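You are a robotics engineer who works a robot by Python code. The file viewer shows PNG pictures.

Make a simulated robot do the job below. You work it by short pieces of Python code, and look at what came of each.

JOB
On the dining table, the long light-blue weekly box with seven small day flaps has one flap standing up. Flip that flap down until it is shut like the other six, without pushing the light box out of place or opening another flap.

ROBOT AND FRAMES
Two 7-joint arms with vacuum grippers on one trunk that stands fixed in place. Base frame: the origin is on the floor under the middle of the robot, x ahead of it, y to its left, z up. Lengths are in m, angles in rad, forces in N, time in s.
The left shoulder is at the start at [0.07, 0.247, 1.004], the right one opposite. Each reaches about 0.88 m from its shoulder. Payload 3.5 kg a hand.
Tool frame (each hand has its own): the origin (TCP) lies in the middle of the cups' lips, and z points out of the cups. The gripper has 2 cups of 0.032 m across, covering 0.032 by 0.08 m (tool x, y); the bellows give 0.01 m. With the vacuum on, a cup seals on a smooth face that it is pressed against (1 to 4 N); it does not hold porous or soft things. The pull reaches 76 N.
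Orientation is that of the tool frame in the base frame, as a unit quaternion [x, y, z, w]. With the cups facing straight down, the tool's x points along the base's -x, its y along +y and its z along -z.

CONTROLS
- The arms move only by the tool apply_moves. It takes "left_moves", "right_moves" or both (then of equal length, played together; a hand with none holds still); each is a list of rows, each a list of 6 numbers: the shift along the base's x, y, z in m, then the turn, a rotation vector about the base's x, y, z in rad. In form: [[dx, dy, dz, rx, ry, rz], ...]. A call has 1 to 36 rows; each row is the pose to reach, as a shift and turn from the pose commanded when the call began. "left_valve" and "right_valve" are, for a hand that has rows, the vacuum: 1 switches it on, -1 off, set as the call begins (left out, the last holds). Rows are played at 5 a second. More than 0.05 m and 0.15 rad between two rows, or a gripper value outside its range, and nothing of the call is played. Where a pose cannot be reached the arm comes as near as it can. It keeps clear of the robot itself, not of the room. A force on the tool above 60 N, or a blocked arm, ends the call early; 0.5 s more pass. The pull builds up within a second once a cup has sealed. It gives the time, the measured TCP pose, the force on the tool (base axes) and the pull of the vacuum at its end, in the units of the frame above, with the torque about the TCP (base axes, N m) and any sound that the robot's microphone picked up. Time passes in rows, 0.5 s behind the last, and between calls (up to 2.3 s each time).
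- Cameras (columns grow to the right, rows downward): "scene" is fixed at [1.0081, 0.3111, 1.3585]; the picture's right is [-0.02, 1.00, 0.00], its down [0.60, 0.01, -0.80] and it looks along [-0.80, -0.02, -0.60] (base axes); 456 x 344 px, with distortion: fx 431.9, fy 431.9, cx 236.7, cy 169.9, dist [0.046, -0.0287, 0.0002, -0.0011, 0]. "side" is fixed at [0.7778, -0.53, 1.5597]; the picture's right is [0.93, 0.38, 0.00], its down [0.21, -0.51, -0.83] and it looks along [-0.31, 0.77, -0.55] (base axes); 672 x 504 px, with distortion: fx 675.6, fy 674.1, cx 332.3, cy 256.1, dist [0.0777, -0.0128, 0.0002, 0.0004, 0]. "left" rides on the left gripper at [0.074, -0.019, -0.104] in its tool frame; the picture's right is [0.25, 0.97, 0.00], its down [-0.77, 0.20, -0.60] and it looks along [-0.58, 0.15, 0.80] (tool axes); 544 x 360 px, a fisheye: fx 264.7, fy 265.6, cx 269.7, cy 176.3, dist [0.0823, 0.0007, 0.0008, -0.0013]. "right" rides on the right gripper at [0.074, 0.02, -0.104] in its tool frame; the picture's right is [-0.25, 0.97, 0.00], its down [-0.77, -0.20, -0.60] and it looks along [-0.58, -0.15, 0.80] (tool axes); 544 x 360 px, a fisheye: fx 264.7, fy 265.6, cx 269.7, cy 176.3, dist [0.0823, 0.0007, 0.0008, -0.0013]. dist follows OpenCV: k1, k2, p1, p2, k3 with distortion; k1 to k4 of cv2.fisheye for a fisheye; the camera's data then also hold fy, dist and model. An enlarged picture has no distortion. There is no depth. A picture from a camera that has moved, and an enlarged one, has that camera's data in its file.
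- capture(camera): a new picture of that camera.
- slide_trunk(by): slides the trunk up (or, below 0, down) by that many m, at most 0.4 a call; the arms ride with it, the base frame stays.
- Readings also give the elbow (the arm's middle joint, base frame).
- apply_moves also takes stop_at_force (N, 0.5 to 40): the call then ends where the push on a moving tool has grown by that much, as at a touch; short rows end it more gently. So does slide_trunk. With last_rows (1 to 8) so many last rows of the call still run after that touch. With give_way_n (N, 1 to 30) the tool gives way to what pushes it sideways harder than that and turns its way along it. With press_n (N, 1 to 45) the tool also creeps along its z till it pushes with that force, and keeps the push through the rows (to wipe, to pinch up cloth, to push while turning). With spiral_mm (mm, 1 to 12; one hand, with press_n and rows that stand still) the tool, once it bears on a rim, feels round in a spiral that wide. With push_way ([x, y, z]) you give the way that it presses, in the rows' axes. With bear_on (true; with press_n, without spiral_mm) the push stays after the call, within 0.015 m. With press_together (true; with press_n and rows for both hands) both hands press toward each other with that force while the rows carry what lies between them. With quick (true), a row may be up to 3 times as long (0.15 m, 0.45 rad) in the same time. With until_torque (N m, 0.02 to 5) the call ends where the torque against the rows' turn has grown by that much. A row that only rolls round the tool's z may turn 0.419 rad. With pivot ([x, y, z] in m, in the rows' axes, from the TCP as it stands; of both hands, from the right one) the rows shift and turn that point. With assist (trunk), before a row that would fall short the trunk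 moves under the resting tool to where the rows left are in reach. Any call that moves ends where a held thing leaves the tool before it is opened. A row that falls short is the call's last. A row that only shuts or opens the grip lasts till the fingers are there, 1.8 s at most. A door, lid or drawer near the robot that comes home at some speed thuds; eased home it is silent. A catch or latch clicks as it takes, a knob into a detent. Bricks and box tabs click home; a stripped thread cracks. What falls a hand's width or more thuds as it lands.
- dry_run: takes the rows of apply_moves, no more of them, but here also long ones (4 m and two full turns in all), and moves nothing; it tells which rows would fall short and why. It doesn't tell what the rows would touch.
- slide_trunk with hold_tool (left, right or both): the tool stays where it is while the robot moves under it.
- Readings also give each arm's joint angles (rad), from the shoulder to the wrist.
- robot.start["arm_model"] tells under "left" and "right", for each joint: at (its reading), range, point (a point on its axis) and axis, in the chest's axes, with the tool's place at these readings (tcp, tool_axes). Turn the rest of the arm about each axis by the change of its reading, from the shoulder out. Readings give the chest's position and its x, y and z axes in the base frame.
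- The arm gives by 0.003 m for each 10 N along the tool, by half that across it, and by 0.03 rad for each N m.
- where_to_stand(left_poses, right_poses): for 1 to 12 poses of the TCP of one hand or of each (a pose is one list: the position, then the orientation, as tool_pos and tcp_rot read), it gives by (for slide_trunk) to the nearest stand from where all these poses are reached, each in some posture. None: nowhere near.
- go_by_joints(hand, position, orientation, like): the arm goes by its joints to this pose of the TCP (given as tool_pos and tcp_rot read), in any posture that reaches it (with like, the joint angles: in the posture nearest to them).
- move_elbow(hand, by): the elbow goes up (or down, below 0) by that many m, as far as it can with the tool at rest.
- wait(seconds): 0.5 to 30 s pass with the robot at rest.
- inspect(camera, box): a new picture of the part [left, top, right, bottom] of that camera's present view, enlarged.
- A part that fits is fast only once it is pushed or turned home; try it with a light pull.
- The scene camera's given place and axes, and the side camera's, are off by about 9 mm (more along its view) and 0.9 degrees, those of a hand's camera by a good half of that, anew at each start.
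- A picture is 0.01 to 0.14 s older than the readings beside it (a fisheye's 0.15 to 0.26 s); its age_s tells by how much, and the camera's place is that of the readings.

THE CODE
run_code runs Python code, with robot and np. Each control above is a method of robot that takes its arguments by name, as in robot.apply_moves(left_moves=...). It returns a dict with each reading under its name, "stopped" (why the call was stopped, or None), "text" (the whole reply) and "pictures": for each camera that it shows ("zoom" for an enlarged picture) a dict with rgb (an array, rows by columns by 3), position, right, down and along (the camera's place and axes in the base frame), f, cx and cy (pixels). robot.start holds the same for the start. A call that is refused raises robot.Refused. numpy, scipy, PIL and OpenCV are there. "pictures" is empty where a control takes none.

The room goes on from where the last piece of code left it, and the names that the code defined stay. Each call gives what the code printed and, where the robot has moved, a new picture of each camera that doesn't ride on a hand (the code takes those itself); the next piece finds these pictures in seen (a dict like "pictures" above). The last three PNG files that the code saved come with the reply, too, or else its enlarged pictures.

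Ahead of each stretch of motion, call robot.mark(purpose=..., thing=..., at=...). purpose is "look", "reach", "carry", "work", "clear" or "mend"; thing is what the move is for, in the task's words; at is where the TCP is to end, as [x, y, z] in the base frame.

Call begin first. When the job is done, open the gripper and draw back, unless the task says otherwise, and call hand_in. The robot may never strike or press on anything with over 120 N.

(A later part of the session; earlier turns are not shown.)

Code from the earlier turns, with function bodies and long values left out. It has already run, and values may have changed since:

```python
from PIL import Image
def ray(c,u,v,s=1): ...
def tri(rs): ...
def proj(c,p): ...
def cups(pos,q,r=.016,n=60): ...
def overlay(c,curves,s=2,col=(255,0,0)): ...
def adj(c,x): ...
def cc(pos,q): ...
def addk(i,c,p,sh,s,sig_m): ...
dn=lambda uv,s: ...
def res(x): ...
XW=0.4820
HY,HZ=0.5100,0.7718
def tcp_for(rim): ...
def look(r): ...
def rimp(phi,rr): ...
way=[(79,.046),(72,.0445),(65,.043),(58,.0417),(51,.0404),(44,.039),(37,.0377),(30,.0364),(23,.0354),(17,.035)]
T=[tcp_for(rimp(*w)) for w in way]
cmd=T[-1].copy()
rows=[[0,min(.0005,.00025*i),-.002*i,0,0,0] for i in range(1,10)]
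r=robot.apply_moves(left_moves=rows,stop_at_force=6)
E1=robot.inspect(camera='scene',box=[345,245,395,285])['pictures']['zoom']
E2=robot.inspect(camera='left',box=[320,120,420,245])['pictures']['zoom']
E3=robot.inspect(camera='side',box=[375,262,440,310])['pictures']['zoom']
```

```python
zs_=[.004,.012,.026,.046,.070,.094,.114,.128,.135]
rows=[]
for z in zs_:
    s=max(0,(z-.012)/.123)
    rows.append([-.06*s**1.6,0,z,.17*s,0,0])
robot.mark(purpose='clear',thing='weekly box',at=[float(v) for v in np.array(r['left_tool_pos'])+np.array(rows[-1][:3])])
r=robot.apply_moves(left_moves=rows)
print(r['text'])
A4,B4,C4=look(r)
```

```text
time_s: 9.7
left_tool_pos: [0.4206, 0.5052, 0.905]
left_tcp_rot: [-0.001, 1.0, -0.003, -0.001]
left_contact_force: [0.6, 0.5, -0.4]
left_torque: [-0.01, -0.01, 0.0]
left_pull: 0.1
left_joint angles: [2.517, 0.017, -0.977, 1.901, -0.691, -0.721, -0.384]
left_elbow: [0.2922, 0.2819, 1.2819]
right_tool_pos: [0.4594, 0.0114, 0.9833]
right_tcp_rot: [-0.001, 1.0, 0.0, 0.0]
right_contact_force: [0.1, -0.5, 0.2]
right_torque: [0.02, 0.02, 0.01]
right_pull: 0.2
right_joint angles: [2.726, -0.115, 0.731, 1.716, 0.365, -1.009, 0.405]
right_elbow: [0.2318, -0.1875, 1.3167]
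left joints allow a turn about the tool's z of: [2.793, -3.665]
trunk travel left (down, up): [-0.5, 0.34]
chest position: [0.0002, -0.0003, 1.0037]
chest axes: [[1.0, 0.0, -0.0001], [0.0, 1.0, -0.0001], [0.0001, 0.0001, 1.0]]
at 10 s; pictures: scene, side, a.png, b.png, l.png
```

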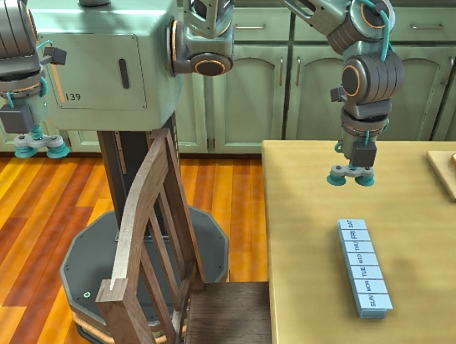

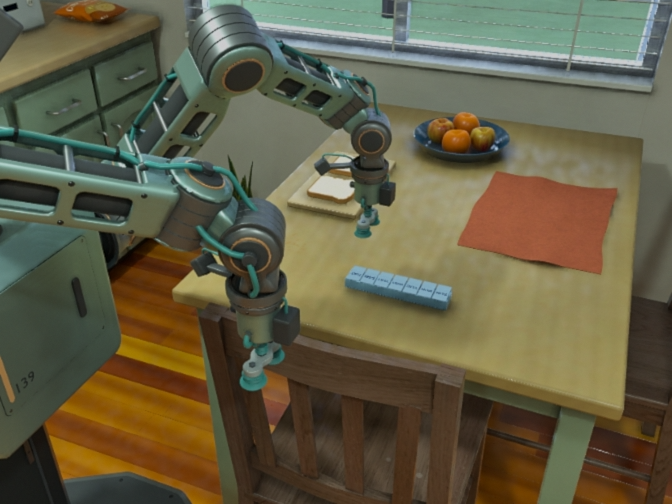

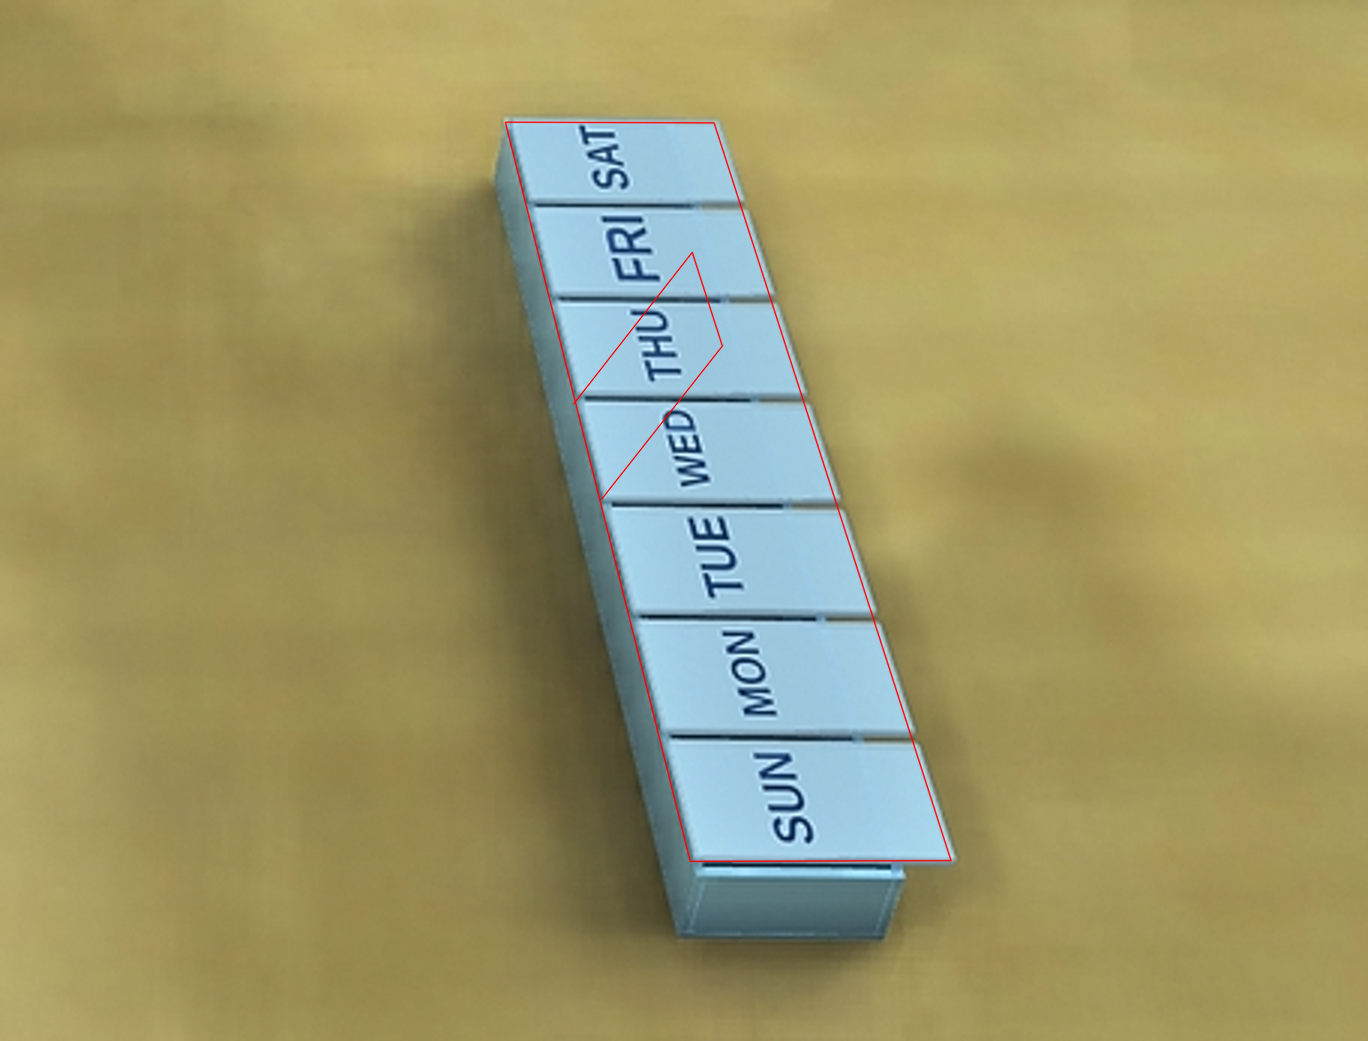

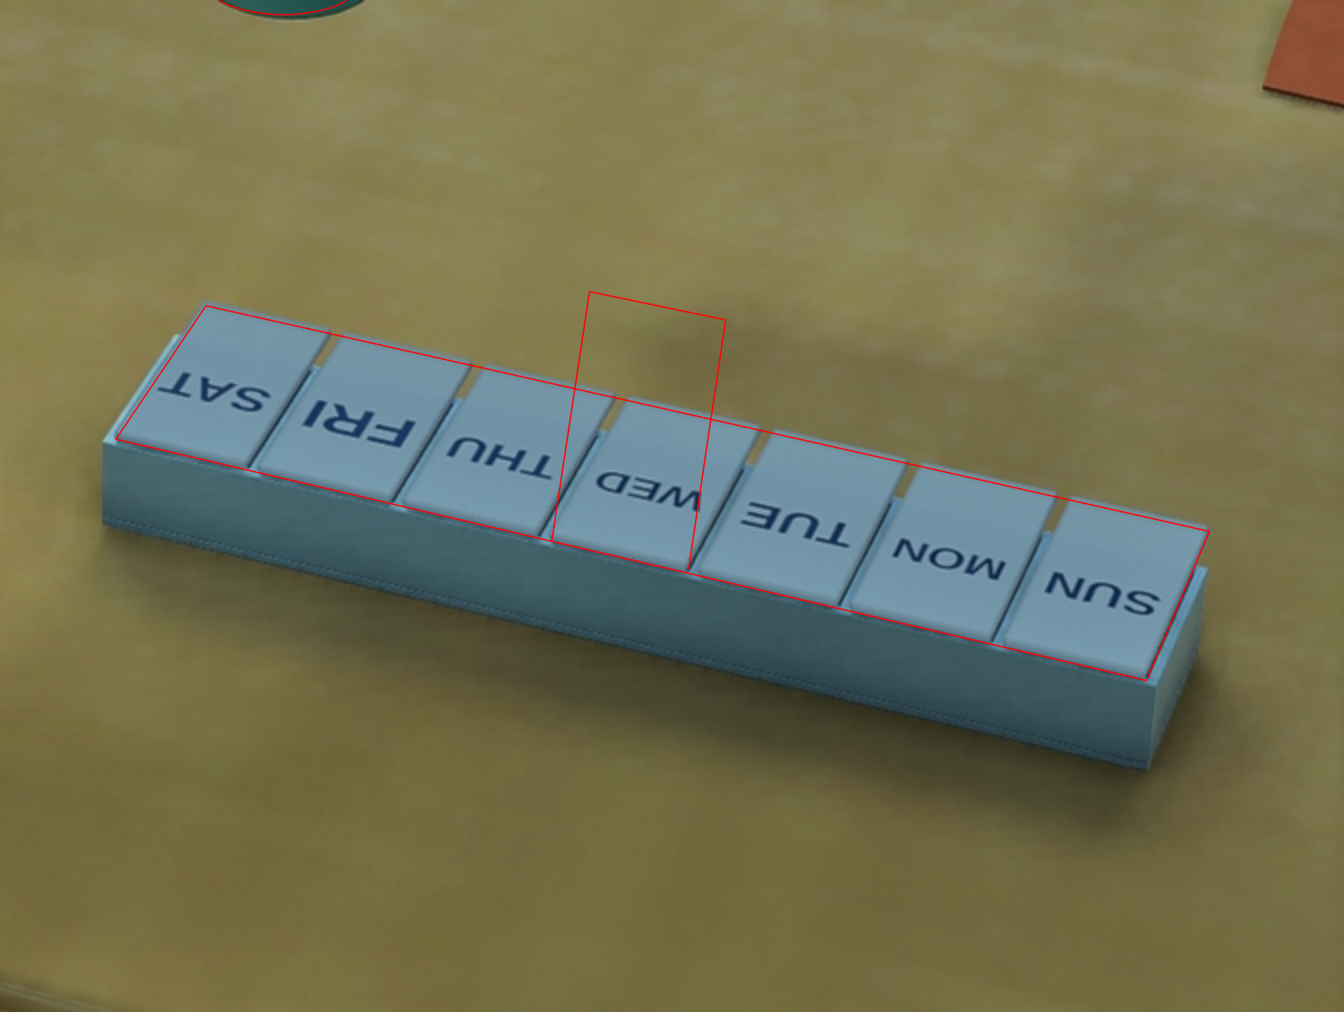

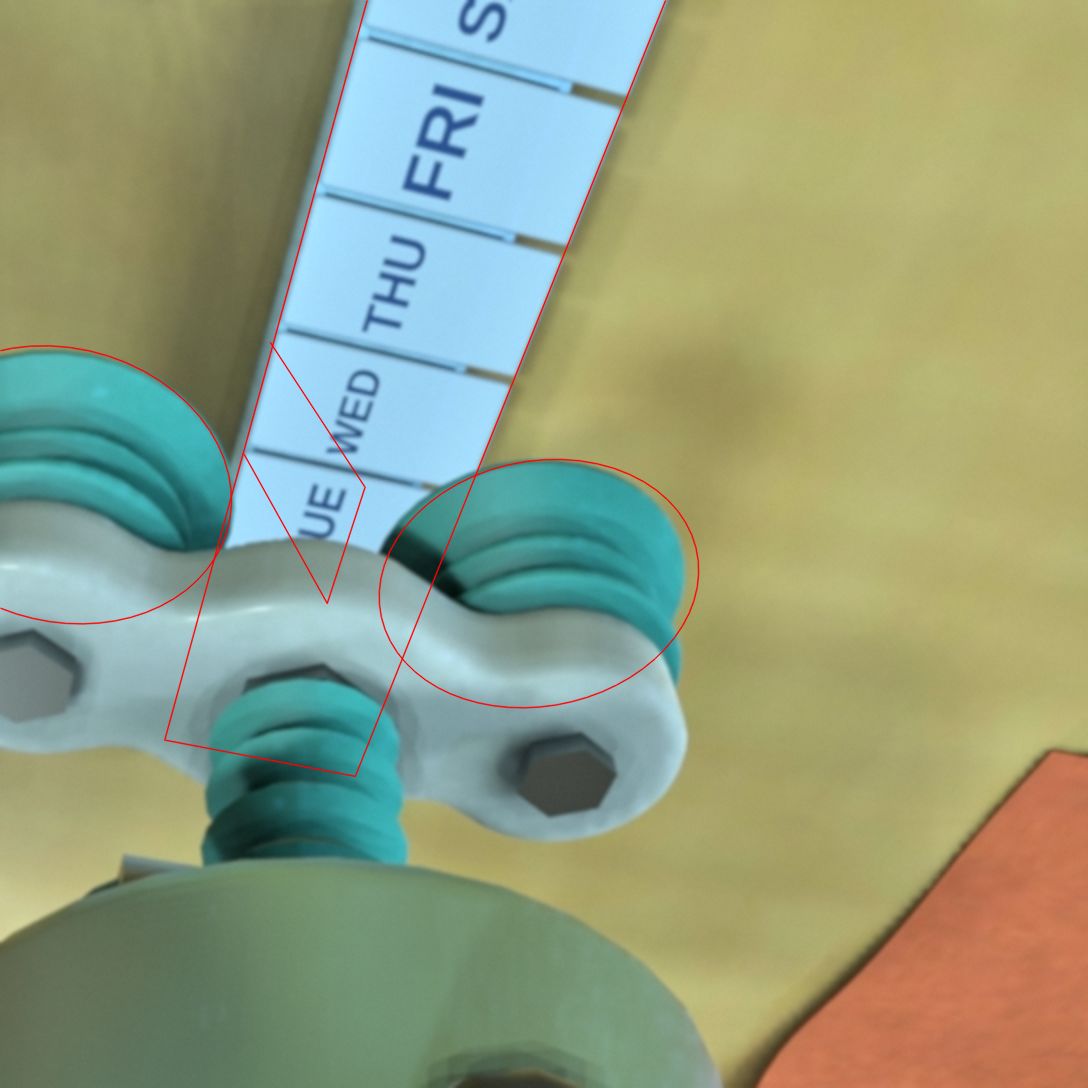

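Request:
hand_in()

```text
Handed in.
```

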